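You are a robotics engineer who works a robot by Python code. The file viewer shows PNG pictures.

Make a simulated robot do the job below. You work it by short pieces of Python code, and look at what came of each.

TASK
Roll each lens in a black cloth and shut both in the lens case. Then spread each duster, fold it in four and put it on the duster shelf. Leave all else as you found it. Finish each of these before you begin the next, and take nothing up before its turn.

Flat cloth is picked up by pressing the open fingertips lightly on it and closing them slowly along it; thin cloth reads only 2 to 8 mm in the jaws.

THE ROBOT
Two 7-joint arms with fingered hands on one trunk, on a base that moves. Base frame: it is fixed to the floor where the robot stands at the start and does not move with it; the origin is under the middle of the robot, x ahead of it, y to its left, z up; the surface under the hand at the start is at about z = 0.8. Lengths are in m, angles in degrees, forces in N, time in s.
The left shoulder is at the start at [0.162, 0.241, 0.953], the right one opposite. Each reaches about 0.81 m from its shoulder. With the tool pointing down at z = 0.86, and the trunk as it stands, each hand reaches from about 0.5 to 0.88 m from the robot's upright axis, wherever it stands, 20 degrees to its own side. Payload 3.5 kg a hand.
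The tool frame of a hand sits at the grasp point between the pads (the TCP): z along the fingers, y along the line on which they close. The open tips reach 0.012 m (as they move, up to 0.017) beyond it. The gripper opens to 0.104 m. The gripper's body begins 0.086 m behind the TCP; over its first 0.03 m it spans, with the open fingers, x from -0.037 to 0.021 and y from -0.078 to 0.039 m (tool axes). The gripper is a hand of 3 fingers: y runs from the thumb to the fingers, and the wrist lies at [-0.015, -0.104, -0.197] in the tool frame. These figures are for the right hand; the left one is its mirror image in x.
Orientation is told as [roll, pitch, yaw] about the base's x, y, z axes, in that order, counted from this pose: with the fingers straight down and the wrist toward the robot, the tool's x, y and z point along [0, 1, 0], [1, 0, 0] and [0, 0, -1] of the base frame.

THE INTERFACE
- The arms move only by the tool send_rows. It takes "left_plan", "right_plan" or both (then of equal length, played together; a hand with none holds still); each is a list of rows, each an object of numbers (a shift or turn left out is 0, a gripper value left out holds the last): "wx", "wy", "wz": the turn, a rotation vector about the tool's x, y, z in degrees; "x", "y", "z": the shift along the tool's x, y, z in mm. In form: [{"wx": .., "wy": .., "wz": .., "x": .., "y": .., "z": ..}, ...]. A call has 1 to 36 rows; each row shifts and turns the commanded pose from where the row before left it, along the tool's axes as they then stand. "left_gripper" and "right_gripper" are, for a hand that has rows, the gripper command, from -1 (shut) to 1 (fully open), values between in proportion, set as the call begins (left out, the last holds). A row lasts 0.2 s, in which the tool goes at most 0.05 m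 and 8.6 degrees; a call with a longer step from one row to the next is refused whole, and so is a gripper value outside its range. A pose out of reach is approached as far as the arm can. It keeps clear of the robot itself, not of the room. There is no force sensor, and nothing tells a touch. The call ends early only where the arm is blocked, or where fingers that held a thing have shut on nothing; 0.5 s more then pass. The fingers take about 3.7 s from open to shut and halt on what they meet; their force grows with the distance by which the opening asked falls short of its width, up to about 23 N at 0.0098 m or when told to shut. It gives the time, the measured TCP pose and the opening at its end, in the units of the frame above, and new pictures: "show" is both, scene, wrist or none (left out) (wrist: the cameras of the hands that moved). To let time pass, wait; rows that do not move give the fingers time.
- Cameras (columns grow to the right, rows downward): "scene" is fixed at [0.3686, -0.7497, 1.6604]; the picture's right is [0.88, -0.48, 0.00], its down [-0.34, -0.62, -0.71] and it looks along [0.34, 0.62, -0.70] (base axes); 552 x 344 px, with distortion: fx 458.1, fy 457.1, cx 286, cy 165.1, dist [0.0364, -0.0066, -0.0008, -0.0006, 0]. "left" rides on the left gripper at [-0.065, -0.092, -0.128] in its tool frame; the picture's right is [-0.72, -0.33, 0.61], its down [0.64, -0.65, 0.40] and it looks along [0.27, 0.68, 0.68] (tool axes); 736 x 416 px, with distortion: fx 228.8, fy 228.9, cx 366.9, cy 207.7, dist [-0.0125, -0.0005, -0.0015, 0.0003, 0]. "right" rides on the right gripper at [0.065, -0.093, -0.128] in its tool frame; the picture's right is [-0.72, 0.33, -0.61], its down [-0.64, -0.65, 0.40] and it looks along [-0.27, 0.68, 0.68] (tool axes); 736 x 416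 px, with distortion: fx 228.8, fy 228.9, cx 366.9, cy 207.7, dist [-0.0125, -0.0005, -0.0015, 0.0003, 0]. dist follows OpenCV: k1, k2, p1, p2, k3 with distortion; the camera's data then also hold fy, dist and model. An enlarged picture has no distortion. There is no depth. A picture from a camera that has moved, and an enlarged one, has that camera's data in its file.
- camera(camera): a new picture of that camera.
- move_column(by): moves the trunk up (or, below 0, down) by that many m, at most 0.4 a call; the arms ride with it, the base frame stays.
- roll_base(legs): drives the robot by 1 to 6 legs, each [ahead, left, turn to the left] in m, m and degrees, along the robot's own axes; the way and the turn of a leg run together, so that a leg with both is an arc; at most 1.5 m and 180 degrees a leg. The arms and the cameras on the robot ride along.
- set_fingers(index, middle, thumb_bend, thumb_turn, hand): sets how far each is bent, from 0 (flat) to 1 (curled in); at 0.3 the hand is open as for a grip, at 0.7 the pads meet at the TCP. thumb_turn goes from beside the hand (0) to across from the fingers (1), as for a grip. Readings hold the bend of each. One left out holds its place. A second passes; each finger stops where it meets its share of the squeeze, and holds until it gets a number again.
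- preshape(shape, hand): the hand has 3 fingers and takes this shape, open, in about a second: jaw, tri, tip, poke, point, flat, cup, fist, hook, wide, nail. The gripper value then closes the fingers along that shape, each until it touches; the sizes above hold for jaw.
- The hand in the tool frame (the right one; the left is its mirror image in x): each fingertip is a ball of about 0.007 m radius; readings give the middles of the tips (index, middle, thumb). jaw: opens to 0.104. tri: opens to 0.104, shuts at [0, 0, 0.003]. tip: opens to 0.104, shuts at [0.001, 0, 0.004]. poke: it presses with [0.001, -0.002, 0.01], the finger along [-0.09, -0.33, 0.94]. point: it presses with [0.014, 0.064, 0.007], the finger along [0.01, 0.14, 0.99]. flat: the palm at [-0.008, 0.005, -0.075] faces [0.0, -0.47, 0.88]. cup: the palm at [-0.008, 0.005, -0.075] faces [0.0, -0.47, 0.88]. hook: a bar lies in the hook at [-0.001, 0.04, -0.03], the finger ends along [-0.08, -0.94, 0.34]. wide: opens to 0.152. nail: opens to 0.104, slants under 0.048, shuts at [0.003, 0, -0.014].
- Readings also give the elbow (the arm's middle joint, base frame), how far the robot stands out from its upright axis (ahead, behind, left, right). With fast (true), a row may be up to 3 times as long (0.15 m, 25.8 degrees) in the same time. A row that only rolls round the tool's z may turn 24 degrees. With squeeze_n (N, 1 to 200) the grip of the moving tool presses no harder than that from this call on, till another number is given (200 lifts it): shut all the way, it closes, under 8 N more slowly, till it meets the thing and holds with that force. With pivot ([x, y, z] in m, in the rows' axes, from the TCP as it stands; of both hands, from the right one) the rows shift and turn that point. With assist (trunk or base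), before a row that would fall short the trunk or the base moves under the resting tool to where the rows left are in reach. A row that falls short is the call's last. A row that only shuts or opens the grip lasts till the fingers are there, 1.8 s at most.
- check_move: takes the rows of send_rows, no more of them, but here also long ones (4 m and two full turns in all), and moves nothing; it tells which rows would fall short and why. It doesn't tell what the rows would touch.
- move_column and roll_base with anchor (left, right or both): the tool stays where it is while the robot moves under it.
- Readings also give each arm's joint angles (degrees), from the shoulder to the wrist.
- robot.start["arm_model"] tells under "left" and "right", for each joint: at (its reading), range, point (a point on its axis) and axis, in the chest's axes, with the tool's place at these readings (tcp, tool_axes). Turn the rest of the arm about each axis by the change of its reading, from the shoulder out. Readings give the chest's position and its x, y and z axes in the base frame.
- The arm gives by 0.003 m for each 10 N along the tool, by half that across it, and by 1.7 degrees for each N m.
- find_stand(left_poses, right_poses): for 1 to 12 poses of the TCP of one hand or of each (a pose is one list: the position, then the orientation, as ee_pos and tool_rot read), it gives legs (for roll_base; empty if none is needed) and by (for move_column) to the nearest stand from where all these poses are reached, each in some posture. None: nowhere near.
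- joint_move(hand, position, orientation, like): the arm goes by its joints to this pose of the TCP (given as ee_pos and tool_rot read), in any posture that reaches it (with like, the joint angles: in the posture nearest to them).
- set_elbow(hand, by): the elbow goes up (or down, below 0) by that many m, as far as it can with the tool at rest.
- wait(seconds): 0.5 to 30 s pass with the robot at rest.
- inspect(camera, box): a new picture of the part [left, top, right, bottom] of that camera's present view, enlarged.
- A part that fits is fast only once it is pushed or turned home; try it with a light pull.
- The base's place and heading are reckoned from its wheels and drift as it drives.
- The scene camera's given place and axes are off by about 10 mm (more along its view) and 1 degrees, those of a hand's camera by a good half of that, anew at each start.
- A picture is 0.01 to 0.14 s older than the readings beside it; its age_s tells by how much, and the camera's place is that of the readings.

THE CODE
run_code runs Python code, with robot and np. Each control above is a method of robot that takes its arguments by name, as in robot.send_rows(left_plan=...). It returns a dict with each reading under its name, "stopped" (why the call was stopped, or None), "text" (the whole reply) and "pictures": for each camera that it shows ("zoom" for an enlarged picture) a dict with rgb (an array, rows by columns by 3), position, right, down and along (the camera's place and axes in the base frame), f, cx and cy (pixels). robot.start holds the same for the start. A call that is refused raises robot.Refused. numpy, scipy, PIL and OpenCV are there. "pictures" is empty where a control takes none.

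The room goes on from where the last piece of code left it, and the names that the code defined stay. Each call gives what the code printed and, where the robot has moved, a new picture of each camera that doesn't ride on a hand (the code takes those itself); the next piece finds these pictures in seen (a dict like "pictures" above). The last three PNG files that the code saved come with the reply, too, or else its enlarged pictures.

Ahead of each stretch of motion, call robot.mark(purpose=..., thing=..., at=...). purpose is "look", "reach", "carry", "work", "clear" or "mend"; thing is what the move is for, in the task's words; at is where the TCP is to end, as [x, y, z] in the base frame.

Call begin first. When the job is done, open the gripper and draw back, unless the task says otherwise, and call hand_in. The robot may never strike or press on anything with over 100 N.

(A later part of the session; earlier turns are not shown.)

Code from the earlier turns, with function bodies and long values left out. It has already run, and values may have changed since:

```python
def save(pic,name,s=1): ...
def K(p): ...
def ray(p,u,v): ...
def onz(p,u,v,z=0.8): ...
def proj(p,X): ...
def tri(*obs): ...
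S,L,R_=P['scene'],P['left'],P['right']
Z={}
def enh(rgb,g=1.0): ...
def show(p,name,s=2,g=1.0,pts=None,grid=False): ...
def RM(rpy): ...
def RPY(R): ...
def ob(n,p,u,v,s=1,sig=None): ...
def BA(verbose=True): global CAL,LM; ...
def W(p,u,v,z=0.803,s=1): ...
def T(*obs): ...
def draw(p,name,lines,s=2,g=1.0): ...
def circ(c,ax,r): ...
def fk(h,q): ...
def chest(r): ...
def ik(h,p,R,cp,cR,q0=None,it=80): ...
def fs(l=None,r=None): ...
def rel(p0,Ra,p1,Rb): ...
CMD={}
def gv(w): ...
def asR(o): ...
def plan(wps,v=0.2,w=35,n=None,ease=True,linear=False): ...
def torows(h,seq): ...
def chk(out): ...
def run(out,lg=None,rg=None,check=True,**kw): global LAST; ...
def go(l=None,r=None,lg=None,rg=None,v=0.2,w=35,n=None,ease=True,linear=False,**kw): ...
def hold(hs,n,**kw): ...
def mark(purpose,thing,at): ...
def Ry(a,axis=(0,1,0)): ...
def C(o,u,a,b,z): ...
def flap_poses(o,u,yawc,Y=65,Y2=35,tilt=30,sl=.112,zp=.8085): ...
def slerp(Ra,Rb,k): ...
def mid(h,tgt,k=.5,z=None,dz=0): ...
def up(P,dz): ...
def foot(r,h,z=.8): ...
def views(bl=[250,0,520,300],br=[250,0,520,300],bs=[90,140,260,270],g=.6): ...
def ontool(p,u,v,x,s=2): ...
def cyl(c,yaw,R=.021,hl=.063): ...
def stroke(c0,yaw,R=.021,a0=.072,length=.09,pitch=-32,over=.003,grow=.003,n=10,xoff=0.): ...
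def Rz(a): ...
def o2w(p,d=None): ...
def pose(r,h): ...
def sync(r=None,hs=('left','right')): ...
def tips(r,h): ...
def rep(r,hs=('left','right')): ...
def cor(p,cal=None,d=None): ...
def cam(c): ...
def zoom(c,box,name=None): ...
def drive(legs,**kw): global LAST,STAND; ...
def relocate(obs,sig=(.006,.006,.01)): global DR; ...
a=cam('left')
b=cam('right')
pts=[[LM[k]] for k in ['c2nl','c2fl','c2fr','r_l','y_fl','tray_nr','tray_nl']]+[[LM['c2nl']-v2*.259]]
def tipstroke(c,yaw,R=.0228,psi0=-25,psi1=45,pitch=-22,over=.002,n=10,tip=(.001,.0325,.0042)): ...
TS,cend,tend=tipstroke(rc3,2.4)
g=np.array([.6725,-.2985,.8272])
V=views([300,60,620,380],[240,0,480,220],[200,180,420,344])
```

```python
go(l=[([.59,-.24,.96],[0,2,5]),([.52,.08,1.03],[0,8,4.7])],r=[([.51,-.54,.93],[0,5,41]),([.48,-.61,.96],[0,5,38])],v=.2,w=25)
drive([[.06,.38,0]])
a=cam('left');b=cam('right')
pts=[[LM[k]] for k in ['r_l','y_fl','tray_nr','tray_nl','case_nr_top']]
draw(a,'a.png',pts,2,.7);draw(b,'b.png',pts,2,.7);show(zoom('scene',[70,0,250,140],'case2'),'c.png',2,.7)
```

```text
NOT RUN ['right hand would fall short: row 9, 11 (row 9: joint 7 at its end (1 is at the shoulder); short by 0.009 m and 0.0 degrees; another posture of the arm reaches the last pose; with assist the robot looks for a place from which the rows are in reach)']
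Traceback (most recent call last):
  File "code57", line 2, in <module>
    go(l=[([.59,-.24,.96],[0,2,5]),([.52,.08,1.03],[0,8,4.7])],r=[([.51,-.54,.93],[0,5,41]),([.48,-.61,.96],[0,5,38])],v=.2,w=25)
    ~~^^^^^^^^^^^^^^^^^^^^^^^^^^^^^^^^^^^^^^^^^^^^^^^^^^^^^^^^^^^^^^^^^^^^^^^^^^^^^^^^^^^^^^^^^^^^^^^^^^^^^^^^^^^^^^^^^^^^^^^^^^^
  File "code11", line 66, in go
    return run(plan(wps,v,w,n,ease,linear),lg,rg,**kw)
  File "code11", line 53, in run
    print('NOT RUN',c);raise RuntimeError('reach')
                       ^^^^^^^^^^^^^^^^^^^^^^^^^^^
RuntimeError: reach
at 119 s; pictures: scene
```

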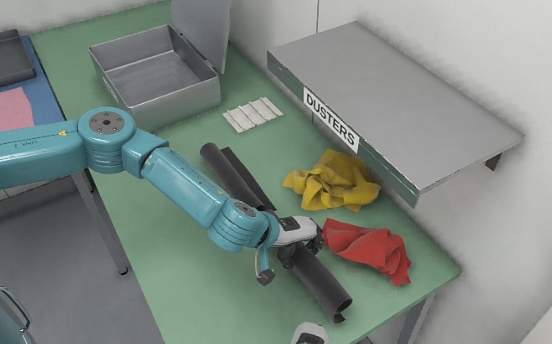

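```python
go(l=[([.59,-.24,.96],[0,2,5]),([.52,.08,1.03],[0,8,4.7])],r=[([.51,-.54,.93],[0,3,33]),([.48,-.61,.96],[0,0,18])],v=.2,w=25)
drive([[.06,.38,0]])
a=cam('left');b=cam('right')
pts=[[LM[k]] for k in ['r_l','y_fl','tray_nr','tray_nl','case_nr_top']]
draw(a,'a.png',pts,2,.7);draw(b,'b.png',pts,2,.7);show(zoom('scene',[70,0,250,140],'case2'),'c.png',2,.7)
```

```text
left [0.5193 0.08   1.0298] [-0.1  8.   4.7] err [-0.7  0.  -0.2] [-0.1 -0.   0. ] w 0.0363 tips [[-0.0057, 0.0238, 0.0054], [0.0102, 0.0242, 0.0048], [0.0003, -0.0326, 0.0024]] q [103.9, 72.0, -79.7, 104.5, 77.5, -80.4, 37.3]
right [ 0.4798 -0.6095  0.9599] [ 0.   0.1 18.1] err [-0.2  0.5 -0.1] [-0.   0.1  0.1] w 0.0217 tips [[0.0063, 0.0173, 0.0044], [-0.0112, 0.0176, 0.0043], [0.0, -0.0185, 0.0025]] q [124.7, 77.0, -118.0, 124.0, -107.8, 52.2, -144.5]
t 125.4 stopped None chest [0.0613, -0.3008, 1.161] base [0.0018, -0.3018, -0.3]
left [0.5758 0.4583 1.03  ] [0.  8.  4.8] err [0. 0. 0.] [0. 0. 0.] w 0.0363 tips [[-0.0057, 0.0238, 0.0054], [0.0102, 0.0242, 0.0048], [0.0003, -0.0326, 0.0024]] q [104.0, 71.9, -79.8, 104.6, 77.4, -80.6, 37.5]
right [ 0.5378 -0.2305  0.9598] [-0.   0.1 18.2] err [0. 0. 0.] [0. 0. 0.] w 0.0217 tips [[0.0063, 0.0173, 0.0044], [-0.0112, 0.0176, 0.0043], [0.0, -0.0185, 0.0025]] q [124.6, 76.9, -118.0, 123.9, -107.8, 52.2, -144.6]
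t 139.2 stopped None chest [0.1206, 0.0771, 1.161] base [0.0609, 0.0798, -0.4]
at 140 s; pictures: scene, a.png, b.png, c.png
```

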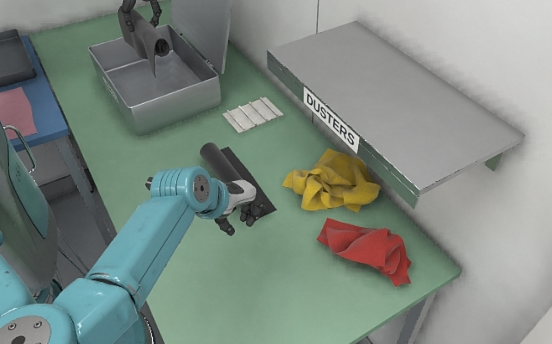

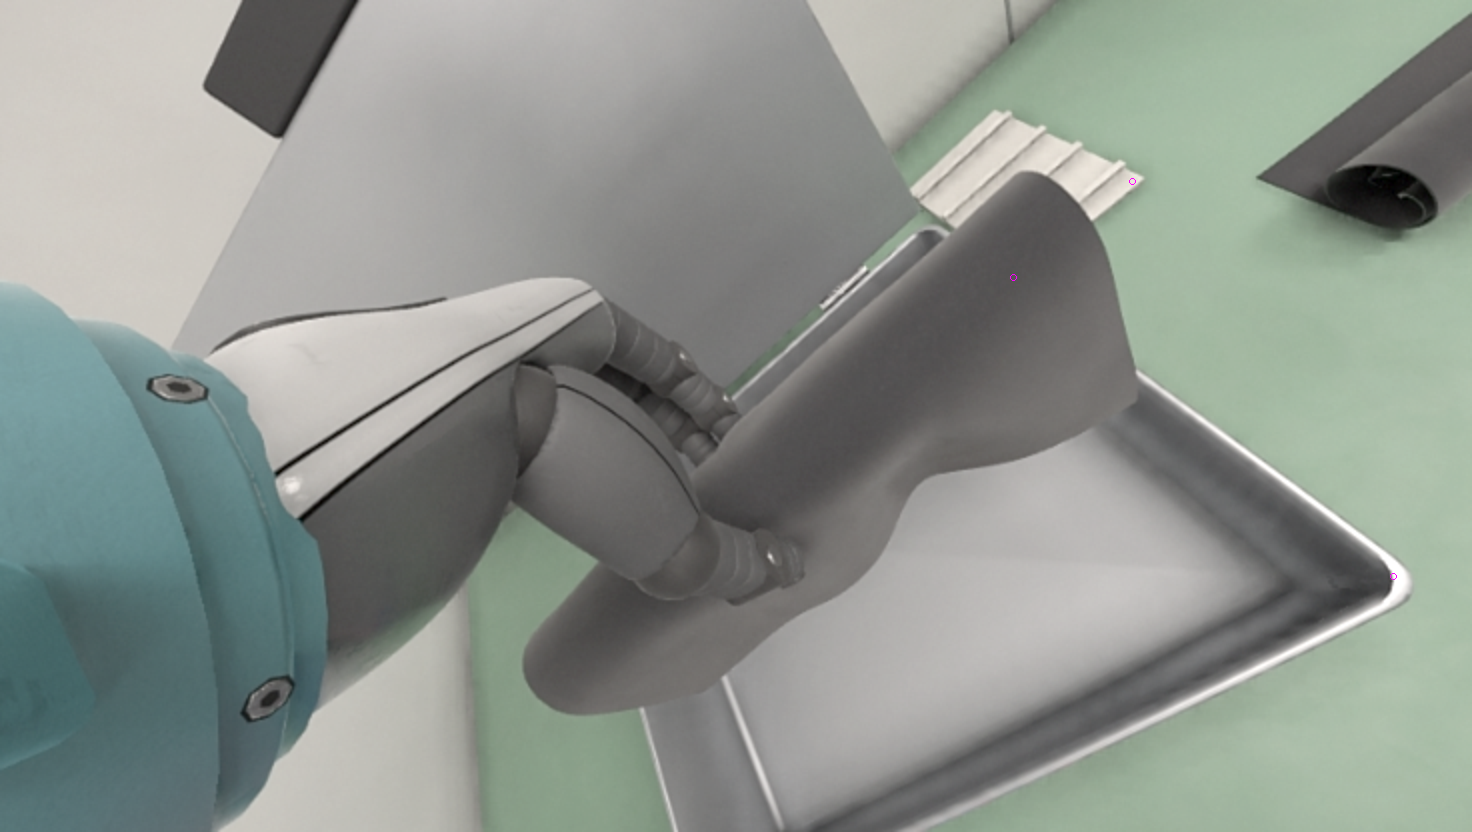

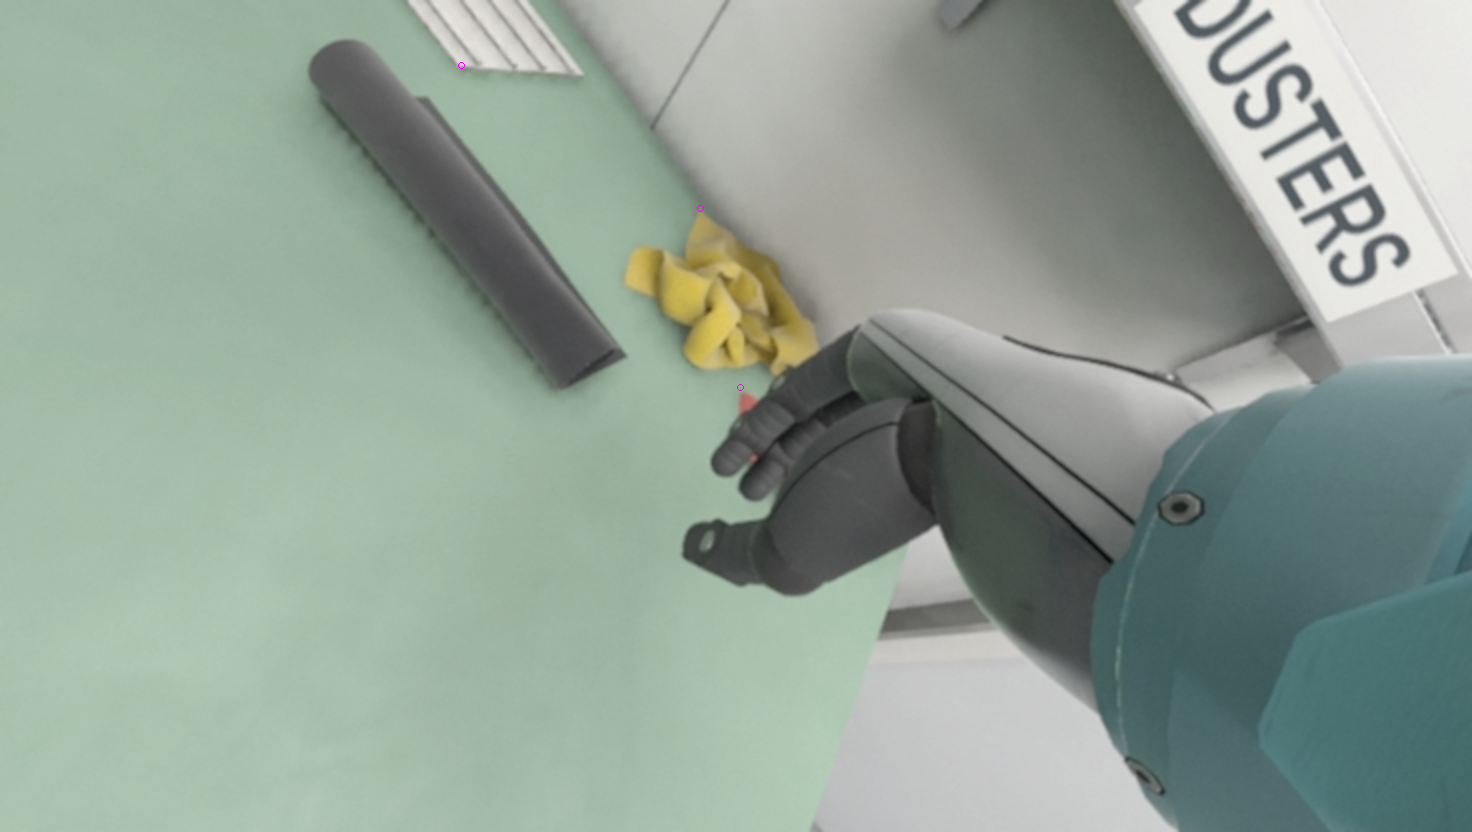

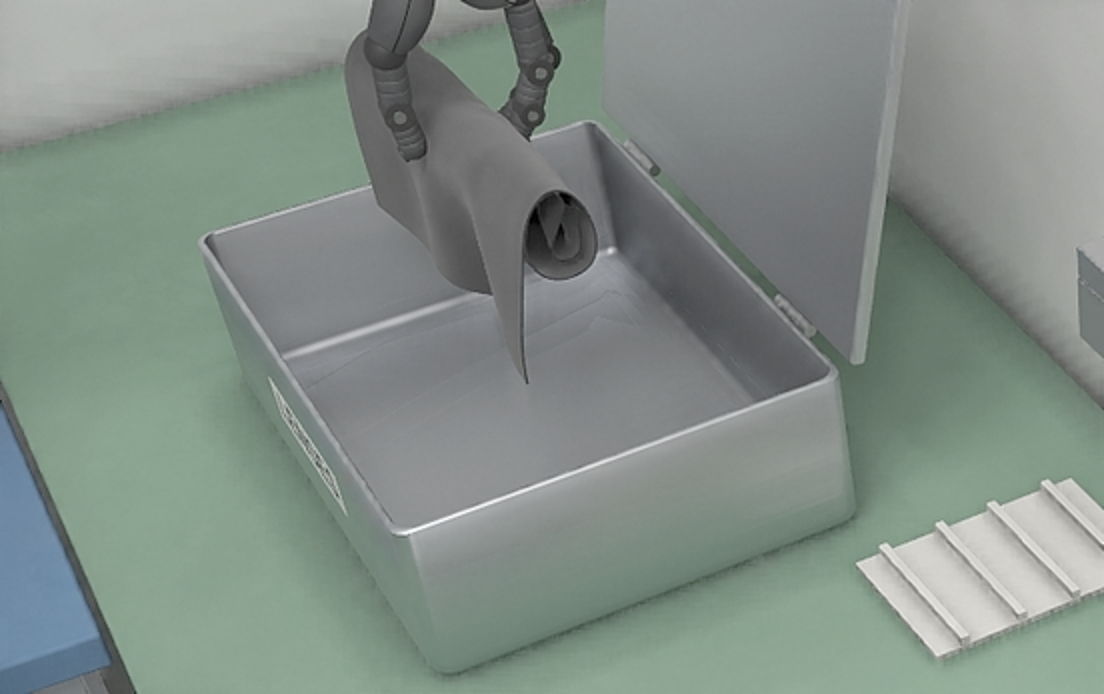

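```python
relocate([(LM['tray_nr'],a,1143,178,2),(LM['tray_nr'],b,463,68,2),(LM['y_fl'],b,700,212,2),(LM['lab_rb'],b,1330,322,2),(LM['lab_rt'],b,1457,273,2)])
c2=Z['case2']
print('nr',T((a,1402,585,2),(c2,405,533,2)))
print('fr',T((a,932,231,2),(c2,834,372,2)))
print('lid bottom right',T((a,919,207,2),(c2,853,360,2)))
print('hinge r ends',T((a,863,269,2),(c2,812,332,2)),T((a,823,304,2),(c2,779,298,2)))
print('inner floor nl',T((a,782,828,2),(c2,283,358,2)))
print('lid top right',T((L,232,132,2),(Z['lid'],343,75,1)))
zr=.907
for n,(u,v) in dict(nr=(405,533),fr=(834,372),fl=(588,122),nl=(203,240)).items(): print('rim',n,W(c2,u,v,zr,2))
print(W(c2,611,251,.805,2),W(c2,283,358,.805,2))
zl=zoom('left',[60,0,460,230]);show(zl,'a.png',2,.7)
```

```text
drift [ 0.0019 -0.0028] 0.46684397387514076 res [0.9 1.  1.  0.7 0.4]
nr (array([0.4662, 0.3032, 0.9031]), [0.0024, 0.0024])
fr (array([0.7227, 0.3235, 0.9036]), [0.0035, 0.0035])
lid bottom right (array([0.7359, 0.3203, 0.9116]), [0.001, 0.001])
hinge r ends (array([0.7307, 0.3708, 0.9037]), [0.0004, 0.0004]) (array([0.7248, 0.4065, 0.9087]), [0.0005, 0.0005])
inner floor nl (array([0.4541, 0.6357, 0.8229]), [0.0062, 0.0062])
lid top right (array([0.4268, 0.1521, 1.1   ]), [0.0, 0.0])
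rim nr [0.468  0.2972 0.907 ]
rim fr [0.7248 0.3221 0.907 ]
rim fl [0.6948 0.6703 0.907 ]
rim nl [0.4382 0.6477 0.907 ]
[0.694  0.6785 0.805 ] [0.4614 0.66   0.805 ]
at 143 s; pictures: a.png
```

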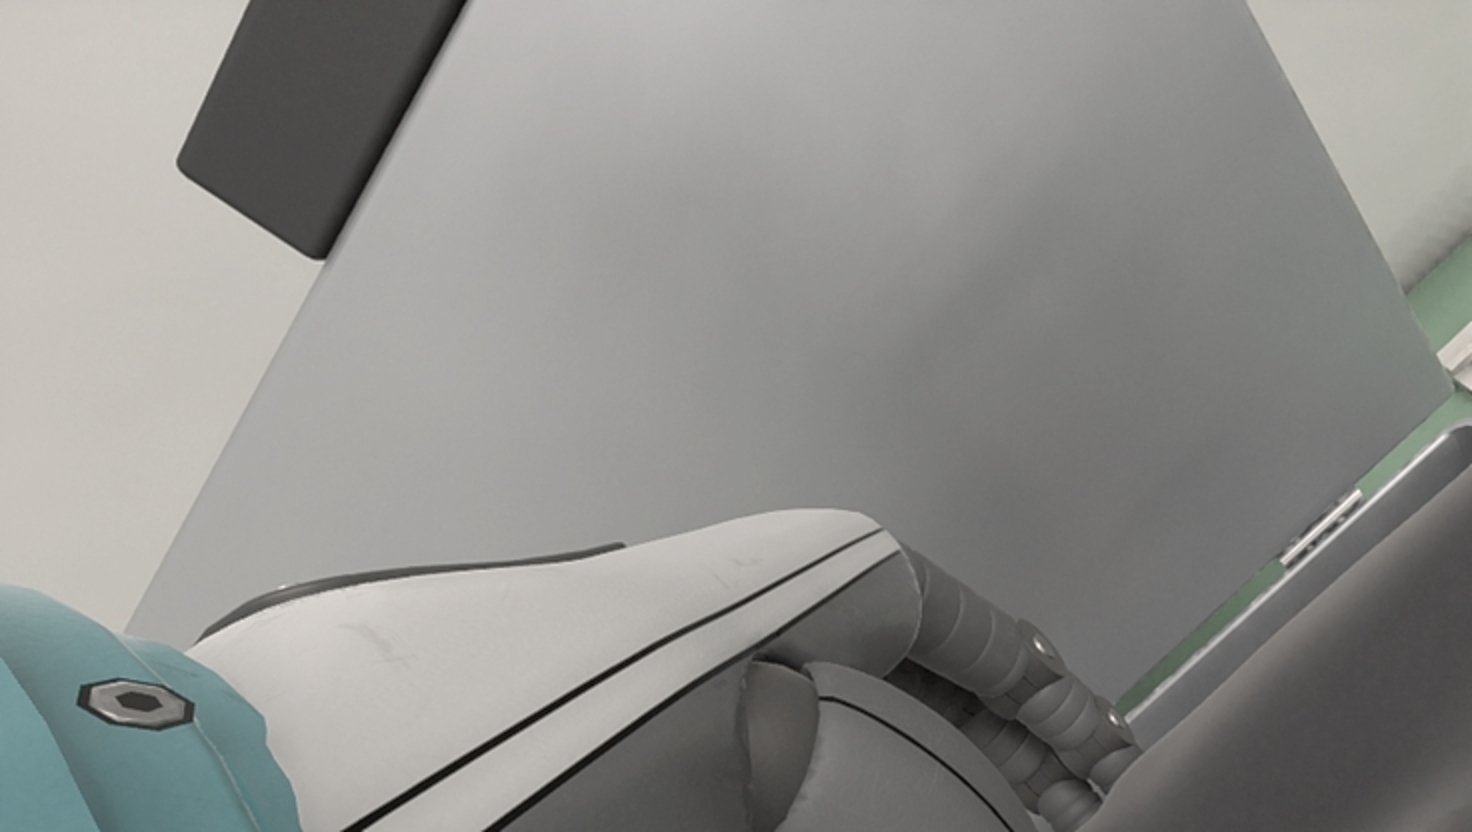

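```python
cc=np.array([.5815,.484,0]);yawc=5.2;uc=np.array([np.cos(np.radians(yawc)),np.sin(np.radians(yawc)),0]);vc=np.cross([0,0,1],uc)
path=[(C(cc,uc,.018,0,.95),[0,8,yawc]),(C(cc,uc,.014,0,.893),[0,10,yawc]),(C(cc,uc,-.030,0,.860),[0,14,yawc]),(C(cc,uc,-.070,0,.838),[0,18,yawc])]
mark('carry','second lens in black cloth',C(cc,uc,-.070,0,.83))
go(l=path,v=.1,w=20)
V=views([280,0,736,416],None,[70,0,250,140],.7)
```

```text
left [0.5116 0.4774 0.8378] [ 0.2 18.2  5.5] err [-0.2 -0.2 -0.2] [0.2 0.2 0.2] w 0.0363 tips [[-0.0057, 0.0238, 0.0054], [0.0102, 0.0242, 0.0048], [0.0003, -0.0326, 0.0024]] q [80.5, 77.5, -87.2, 108.1, 68.2, -61.7, 41.3]
t 146.4 stopped None chest [0.1208, 0.077, 1.161] base [0.0609, 0.0799, -0.4]
at 147 s; pictures: scene, a.png, c.png
```

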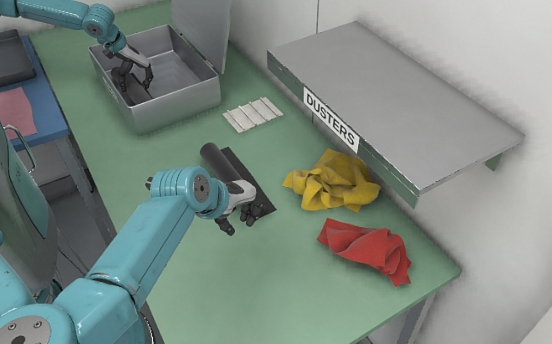

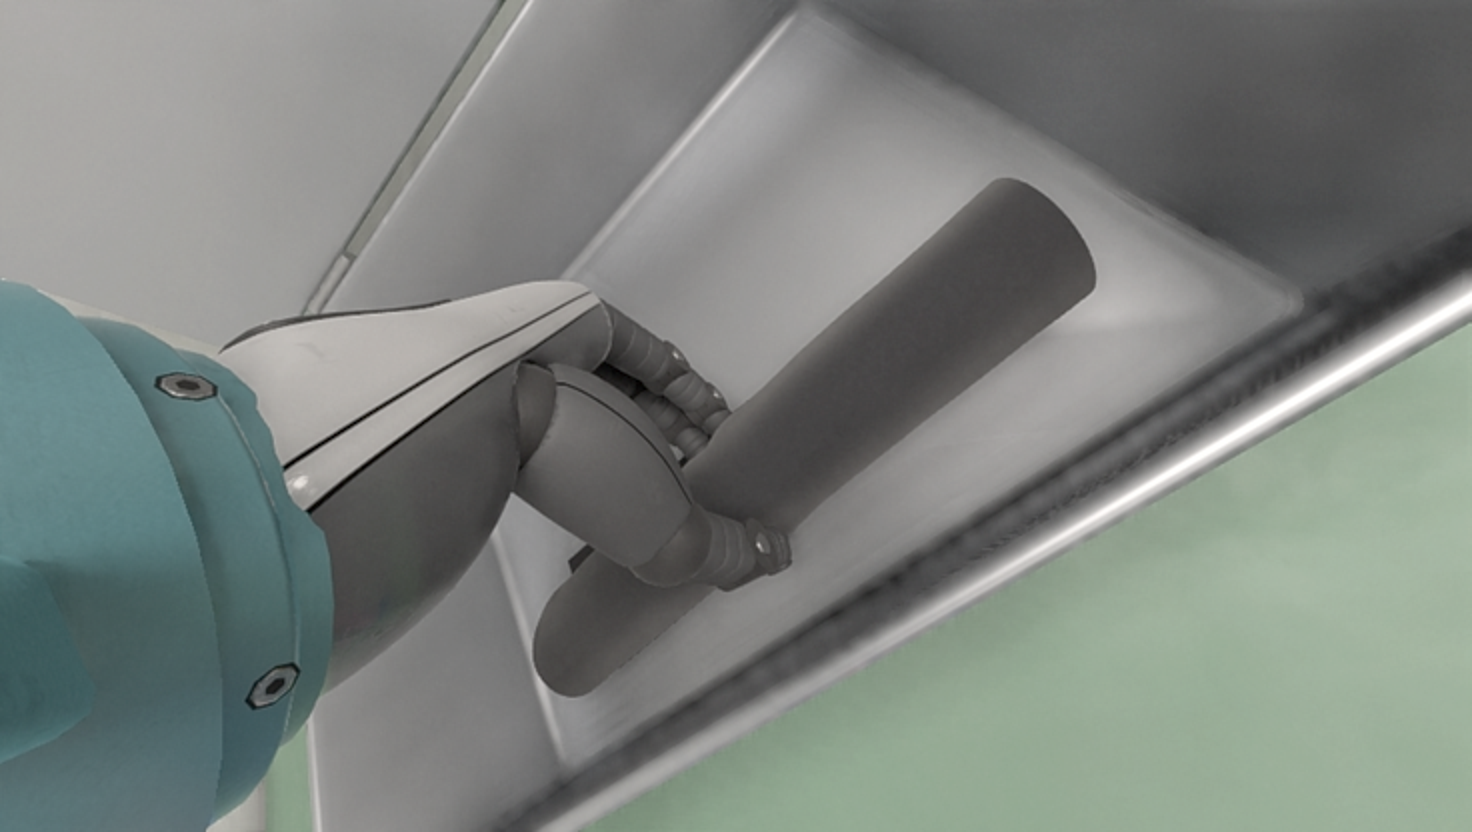

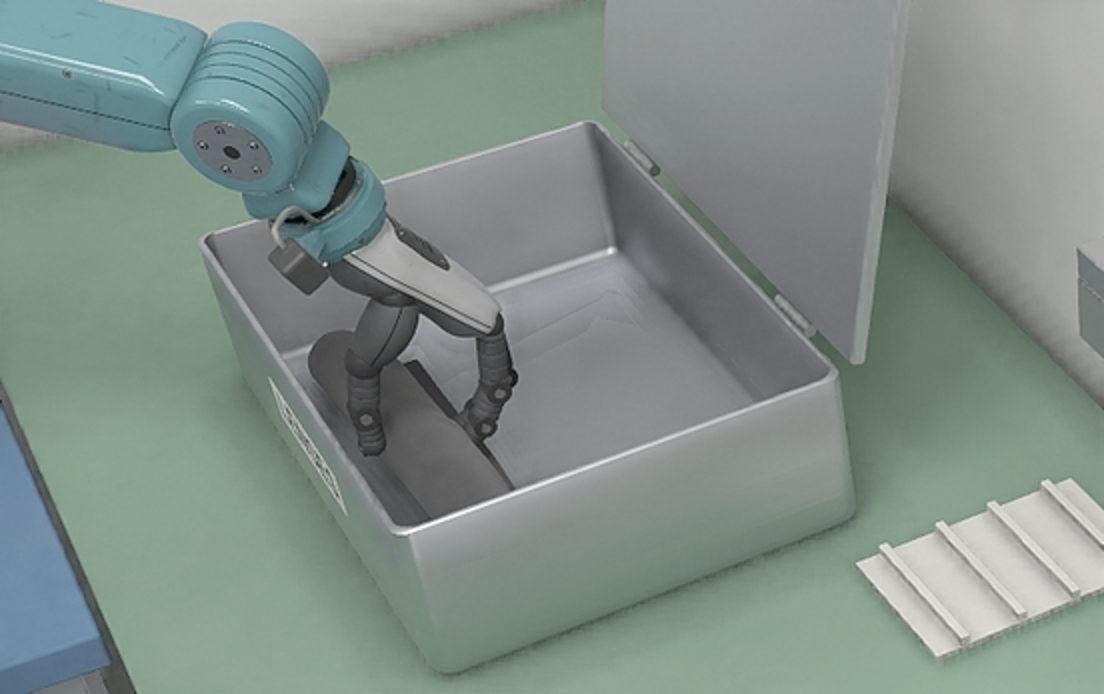

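```python
for z in [.802,.806,.81,.815]:
    A_,B_,C_=[W(V['left'],u,v,z,2) for u,v in [(805,10),(1300,300),(568,765)]]
    print(z,[(round((p-cc)@uc,4),round((p-cc)@vc,4)) for p in (A_,B_,C_)])
print(T((V['left'],568,765,2),(a,782,828,2)),T((V['left'],568,765,2),(c2,283,358,2)))
print('tail',T((V['left'],570,562,2),(V['scene'],416,360,2)))
```

```text
0.802 [(np.float64(0.1253), np.float64(-0.1693)), (np.float64(-0.1281), np.float64(-0.1711)), (np.float64(-0.1227), np.float64(0.1828))]
0.806 [(np.float64(0.1201), np.float64(-0.1671)), (np.float64(-0.128), np.float64(-0.1688)), (np.float64(-0.1227), np.float64(0.1776))]
0.81 [(np.float64(0.1148), np.float64(-0.1648)), (np.float64(-0.1279), np.float64(-0.1665)), (np.float64(-0.1227), np.float64(0.1724))]
0.815 [(np.float64(0.1083), np.float64(-0.162)), (np.float64(-0.1277), np.float64(-0.1636)), (np.float64(-0.1227), np.float64(0.166))]
(array([0.4439, 0.6527, 0.8035]), [0.001, 0.001]) (array([0.4528, 0.5712, 0.863 ]), [0.0041, 0.0041])
tail (array([0.5352, 0.6051, 0.8095]), [0.0018, 0.0018])
at 147 s; pictures: none, as the robot has not moved
```

```python
go(l=[(C(cc,uc,-.076,0,.8282),[0,18,yawc])],v=.03)
```

```text
left [0.5074 0.4769 0.8318] [ 0.2 17.9  5.5] err [ 1.6 -0.2  3.6] [ 0.2 -0.1  0.2] w 0.0363 tips [[-0.0043, 0.0239, 0.0044], [0.011, 0.0242, 0.0038], [0.0003, -0.0326, 0.0024]] q [79.5, 78.0, -87.6, 108.8, 67.0, -60.5, 42.2]
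t 150.8 stopped None chest [0.1205, 0.0767, 1.1611] base [0.0609, 0.0799, -0.4]
at 151 s; pictures: scene
```

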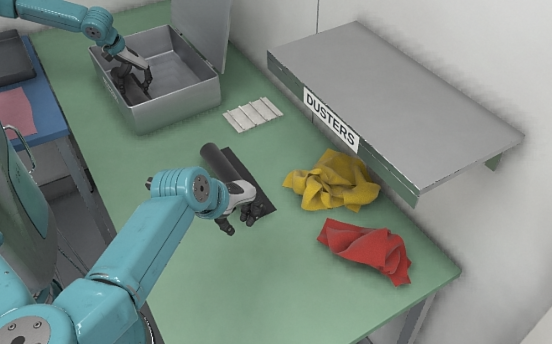

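```python
mark('clear','second lens in black cloth',C(cc,uc,-.06,-.03,.96))
p,R=CMD['left']
run({'left':[(p+uc*.0015*k+[0,0,.001*k],R) for k in (1,2,3,3.5)]},lg=gv(.056))
V=views([280,0,736,416],None,None,.7)
p,R=CMD['left']
go(l=[(p+[.003,0,.04],[0,14,yawc]),(C(cc,uc,-.055,-.015,.945),[0,4,yawc])],v=.14,w=25)
V=views(None,None,[70,0,250,140],.7);show(zoom('left',[280,0,736,416]),'b.png',2,.7)
```

```text
left [0.5108 0.4777 0.8323] [ 0.2 18.3  5.5] err [-0.3  0.1  0.6] [0.2 0.3 0.2] w 0.0567 tips [[-0.005, 0.0351, 0.0033], [0.0114, 0.0344, 0.0045], [-0.0001, -0.0366, 0.0037]] q [85.1, 77.4, -93.5, 107.9, 68.3, -59.9, 42.1]
t 152.0 stopped None chest [0.1207, 0.0769, 1.1604] base [0.0609, 0.0799, -0.4]
left [0.5278 0.4641 0.9459] [0.1 3.8 5.4] err [-0.3 -0.   0.9] [ 0.1 -0.2  0.2] w 0.0567 tips [[-0.005, 0.0351, 0.0033], [0.0114, 0.0344, 0.0045], [0.0, -0.0359, 0.0036]] q [92.0, 84.8, -83.5, 121.8, 65.0, -65.5, 47.4]
t 153.9 stopped None chest [0.1207, 0.0768, 1.1604] base [0.0609, 0.0799, -0.4]
at 154 s; pictures: scene, a.png, c.png, b.png
```

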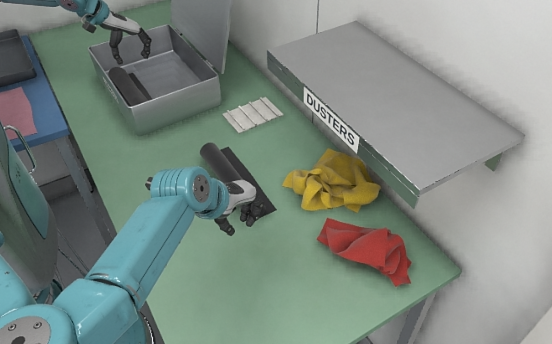

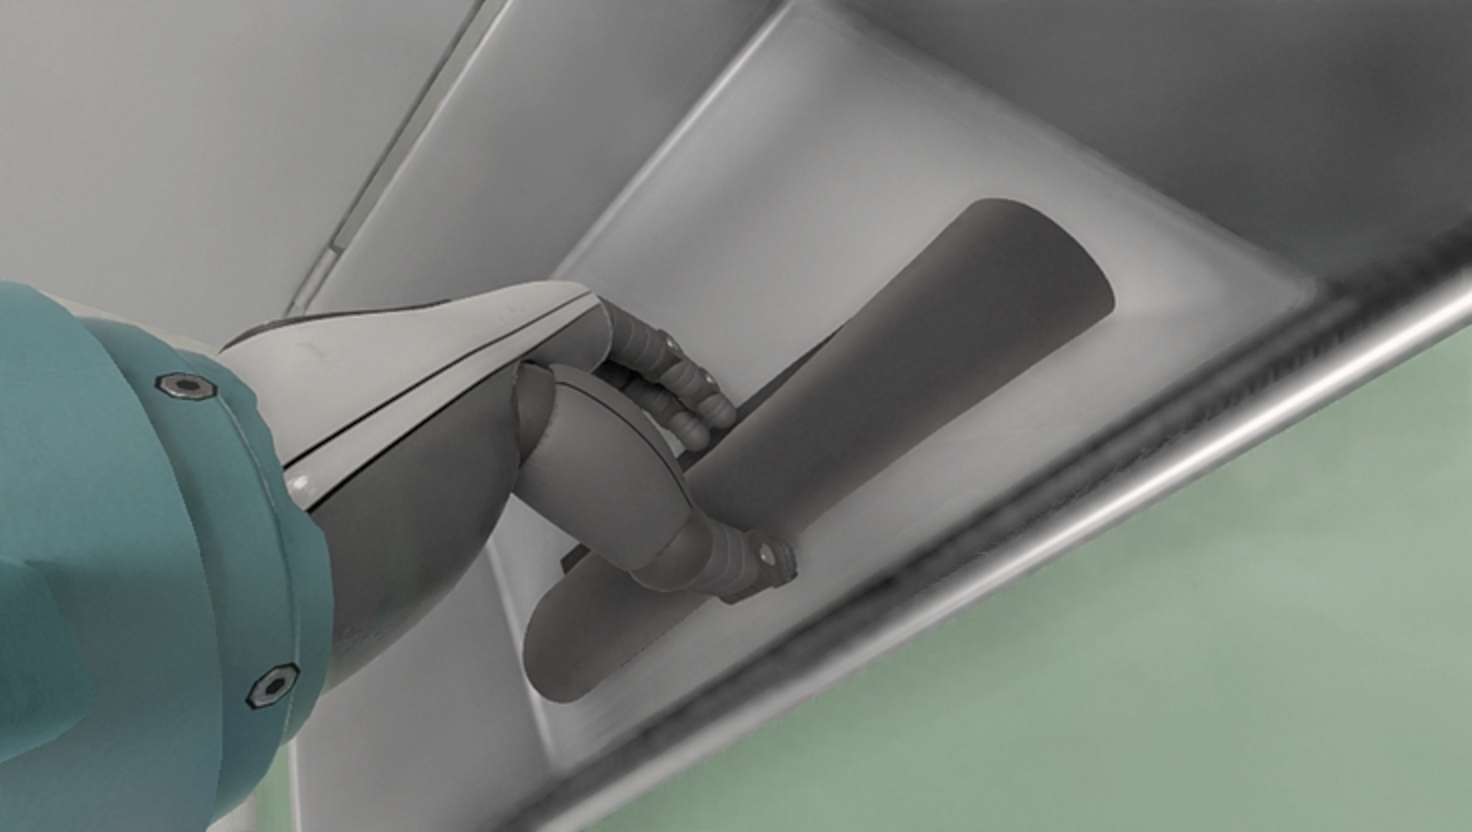

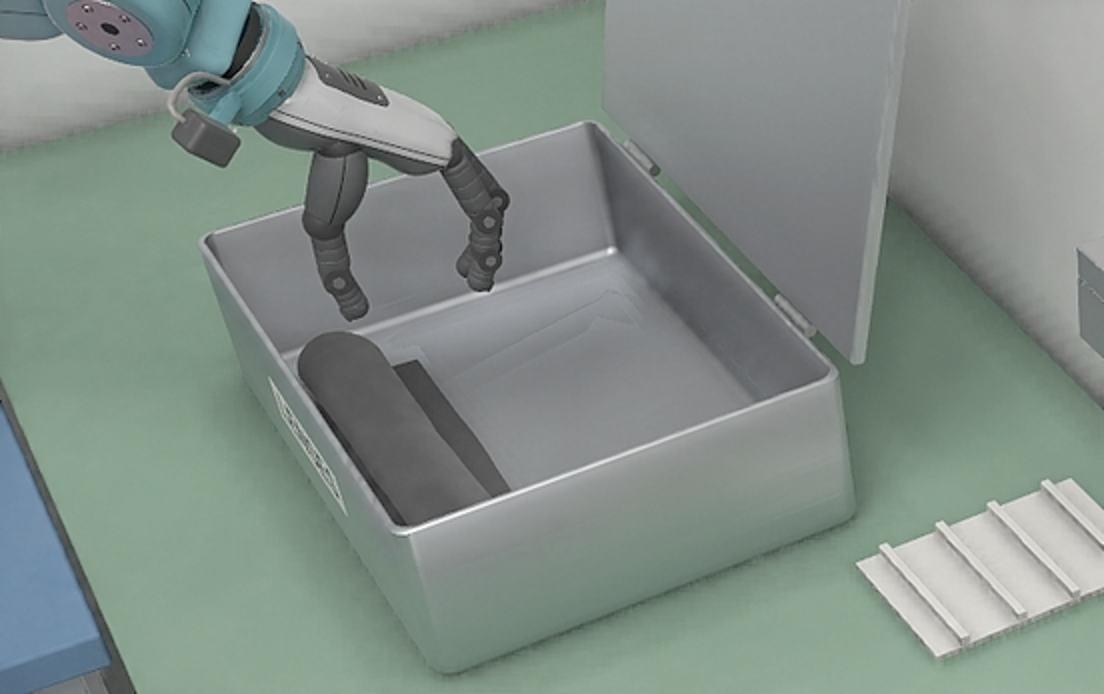

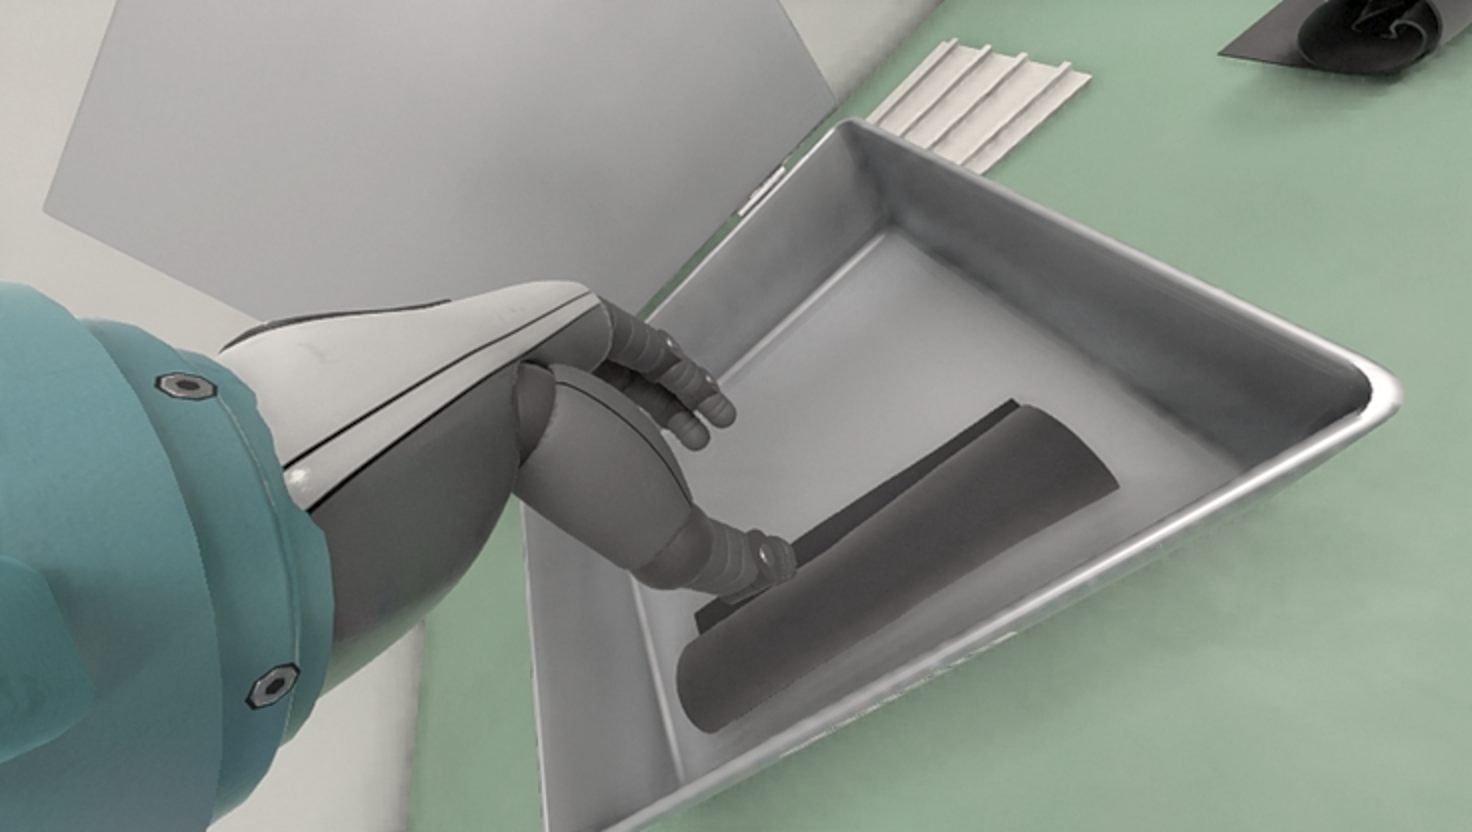

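```python
Lcase=zoom('left',[280,0,736,416])
V=views(None,[130,0,360,220],[170,120,300,235])
rc1=np.array([.619,.014,.822])
for c,n in [('right','b'),('scene','c')]: draw(V[c],n+'.png',cyl(rc1,2.5,.0225),2,.6)
```

```text
at 154 s; pictures: b.png, c.png
```

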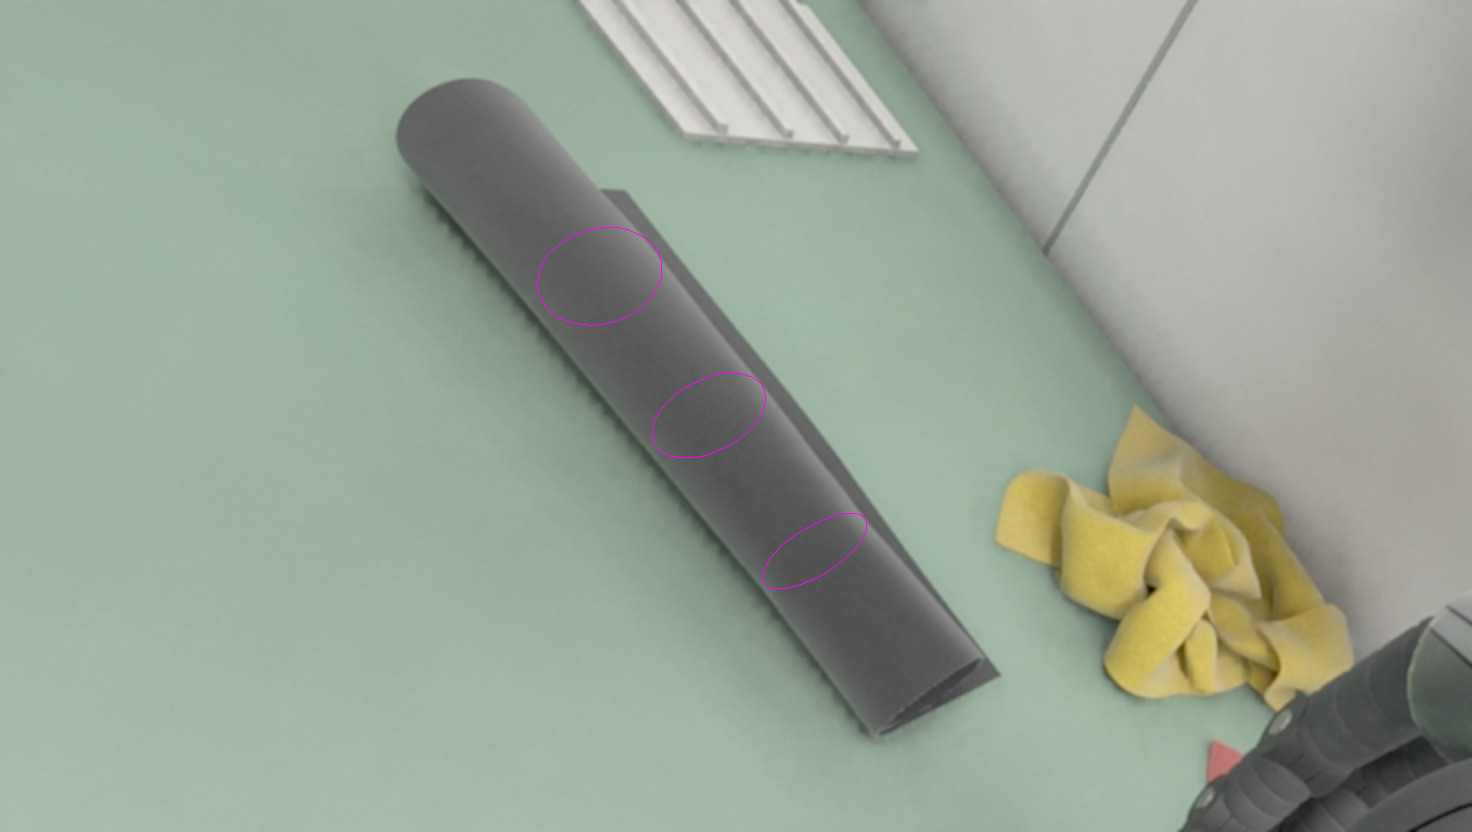

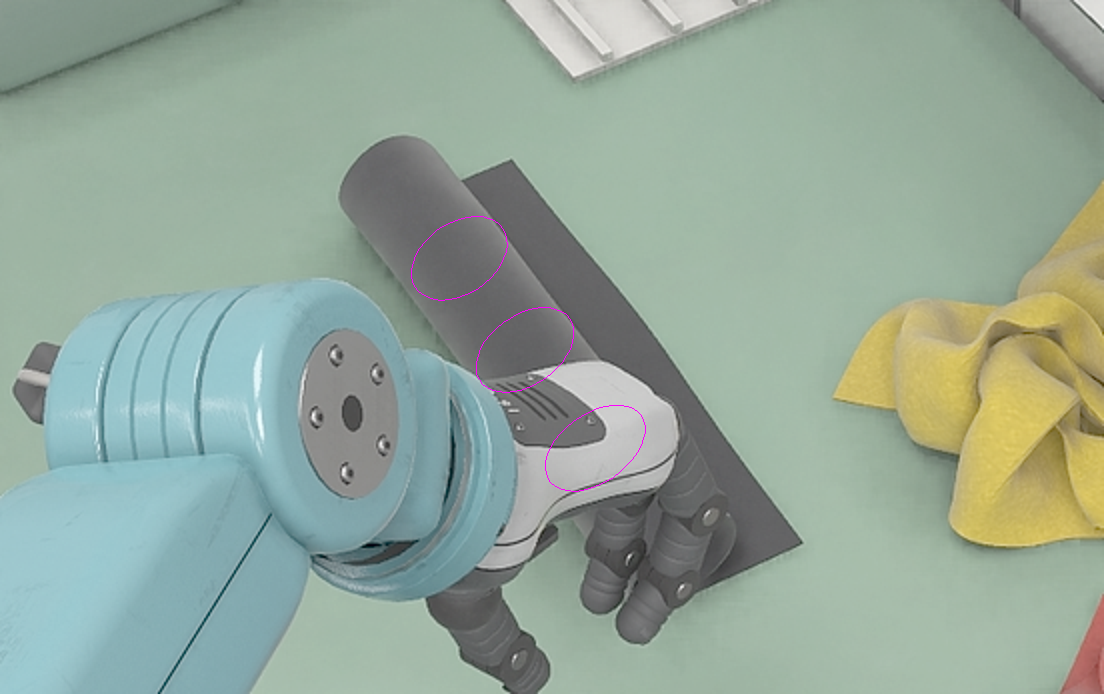

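```python
TS,cend,tend=tipstroke(rc1,2.8,psi0=-22,psi1=42,over=.0012)
mark('reach','first lens in black cloth',TS[0][0])
go(l=[([.54,.28,.945],[0,-8,4]),([.57,.06,.885],[0,-20,3]),up(TS[0],.02),TS[0]],lg=gv(.052),v=.22,w=25)
mark('work','first lens in black cloth',TS[-1][0])
go(l=TS[1:],v=.045)
V=views([300,60,620,380],[130,0,360,220],None)
for c,n in [('left','a'),('right','b')]: draw(V[c],n+'.png',cyl(cend,2.8,.0228),2,.6)
print(cend)
```

```text
left [0.577  0.0109 0.8418] [  0.2 -22.2   2.9] err [0.3 0.  1.6] [ 0.2 -0.2  0.1] w 0.0518 tips [[-0.0066, 0.0331, 0.0037], [0.011, 0.0336, 0.0037], [-0.0001, -0.0343, 0.0035]] q [77.4, 0.4, -101.3, 94.8, 9.0, -95.0, 103.1]
t 157.1 stopped None chest [0.1202, 0.0769, 1.1611] base [0.0609, 0.0799, -0.4]
left [0.6397 0.0144 0.8349] [  0.3 -21.9   2.9] err [-0.1  0.3 -0.1] [0.3 0.1 0.2] w 0.0521 tips [[-0.0066, 0.0331, 0.0037], [0.0111, 0.0331, 0.0037], [-0.0001, -0.0343, 0.0035]] q [78.6, -0.2, -99.6, 81.7, 10.4, -82.8, 99.1]
t 159.4 stopped None chest [0.1205, 0.0769, 1.1611] base [0.0609, 0.0799, -0.4]
[0.6522 0.0156 0.822 ]
at 159 s; pictures: scene, a.png, b.png
```

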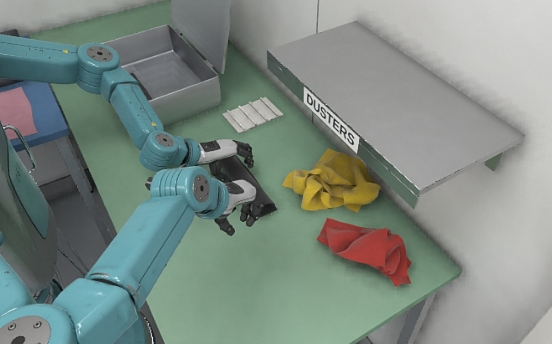

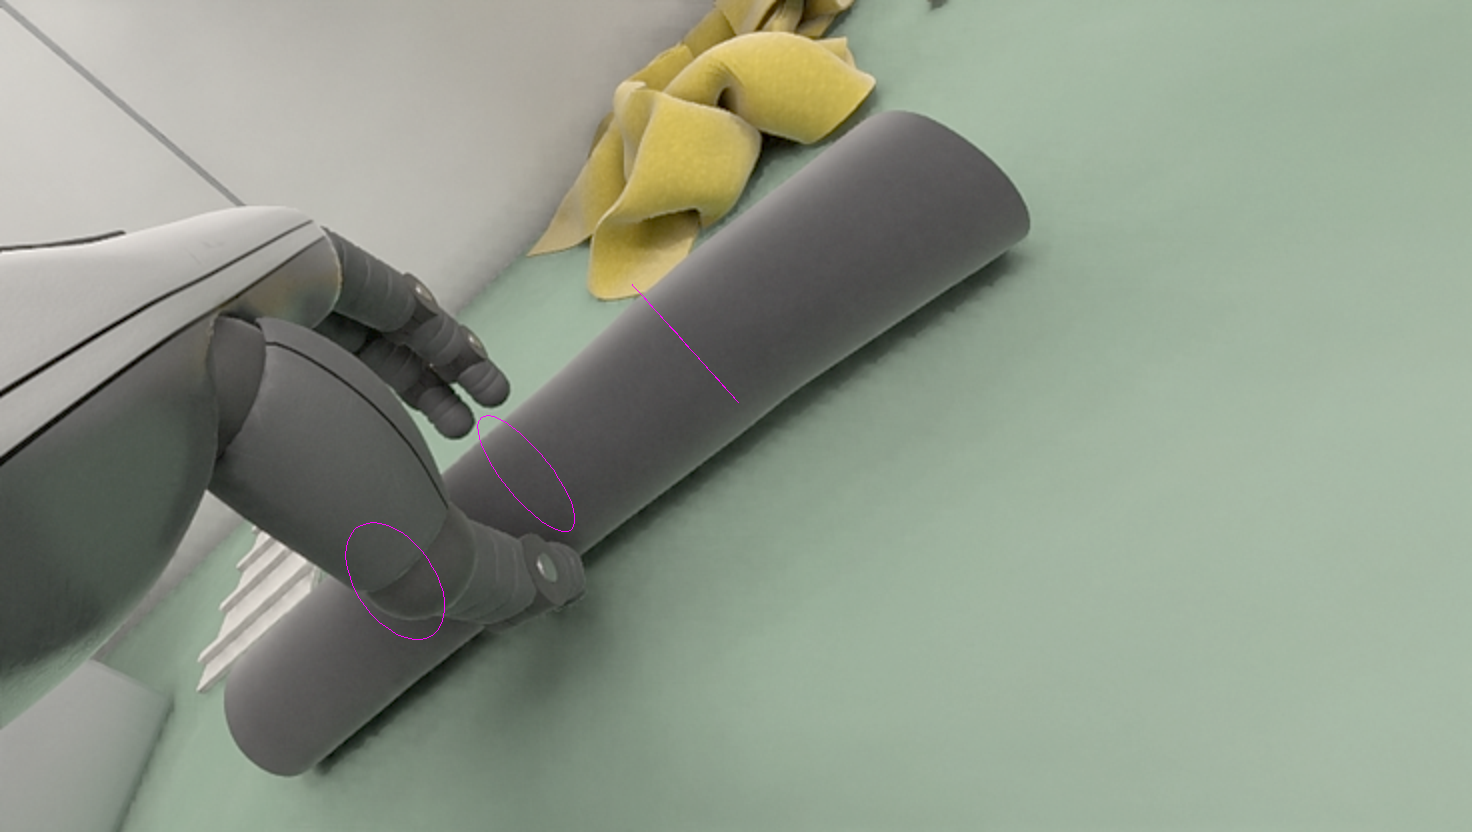

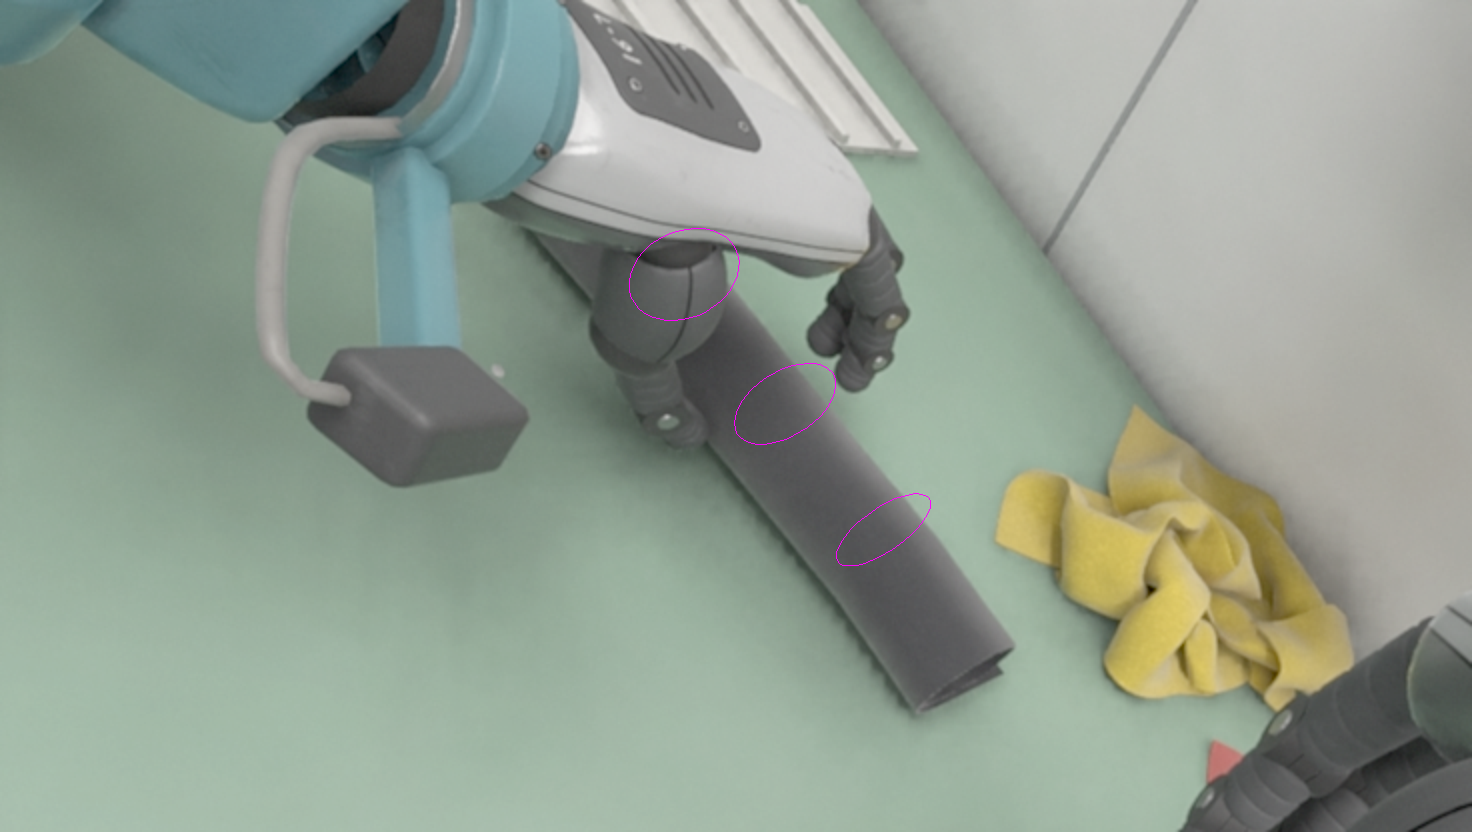

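```python
g=np.array([.641,.0145,.8275])
mark('reach','first lens in black cloth',g)
go(l=[(g,[0,-24,3])],v=.04,w=15)
hold(['left'],1,lg=-1,squeeze_n=16)
mark('carry','first lens in black cloth',C(cc,uc,-.01,0,.832))
go(l=[(g+[-.002,0,.014],[0,-20,3]),(g+[-.012,0.005,.05],[0,-8,3])],v=.07,w=20)
V=views([300,60,620,380],[130,0,360,220],None)
```

```text
left [0.6407 0.0139 0.8275] [  0.2 -24.    2.9] err [-0.3 -0.6  0. ] [ 0.2  0.  -0.1] w 0.0521 tips [[-0.0066, 0.0331, 0.0037], [0.0111, 0.0331, 0.0037], [-0.0001, -0.0343, 0.0035]] q [77.4, -0.6, -100.9, 80.8, 7.4, -82.5, 100.8]
t 160.3 stopped None chest [0.1205, 0.0768, 1.1611] base [0.0609, 0.0799, -0.4]
left [0.6411 0.0142 0.8281] [  0.2 -24.    2.9] err [ 0.1 -0.3  0.6] [ 0.2  0.  -0.1] w 0.0381 tips [[-0.0057, 0.0249, 0.0043], [0.0112, 0.0236, 0.0045], [0.0003, -0.0307, 0.0033]] q [77.5, -0.6, -100.9, 80.8, 7.4, -82.5, 100.8]
t 161.7 stopped None chest [0.1204, 0.0768, 1.1611] base [0.0609, 0.0799, -0.4]
left [0.629  0.02   0.8776] [-0.1 -7.9  2.9] err [0.  0.5 0.1] [-0.1  0.1 -0.1] w 0.0366 tips [[-0.0052, 0.0241, 0.0048], [0.0112, 0.0236, 0.0045], [0.0003, -0.0307, 0.0033]] q [83.7, 2.3, -89.7, 84.2, 29.5, -84.9, 87.7]
t 163.5 stopped None chest [0.1205, 0.0768, 1.1615] base [0.0609, 0.0799, -0.4]
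at 164 s; pictures: scene, a.png, b.png
```

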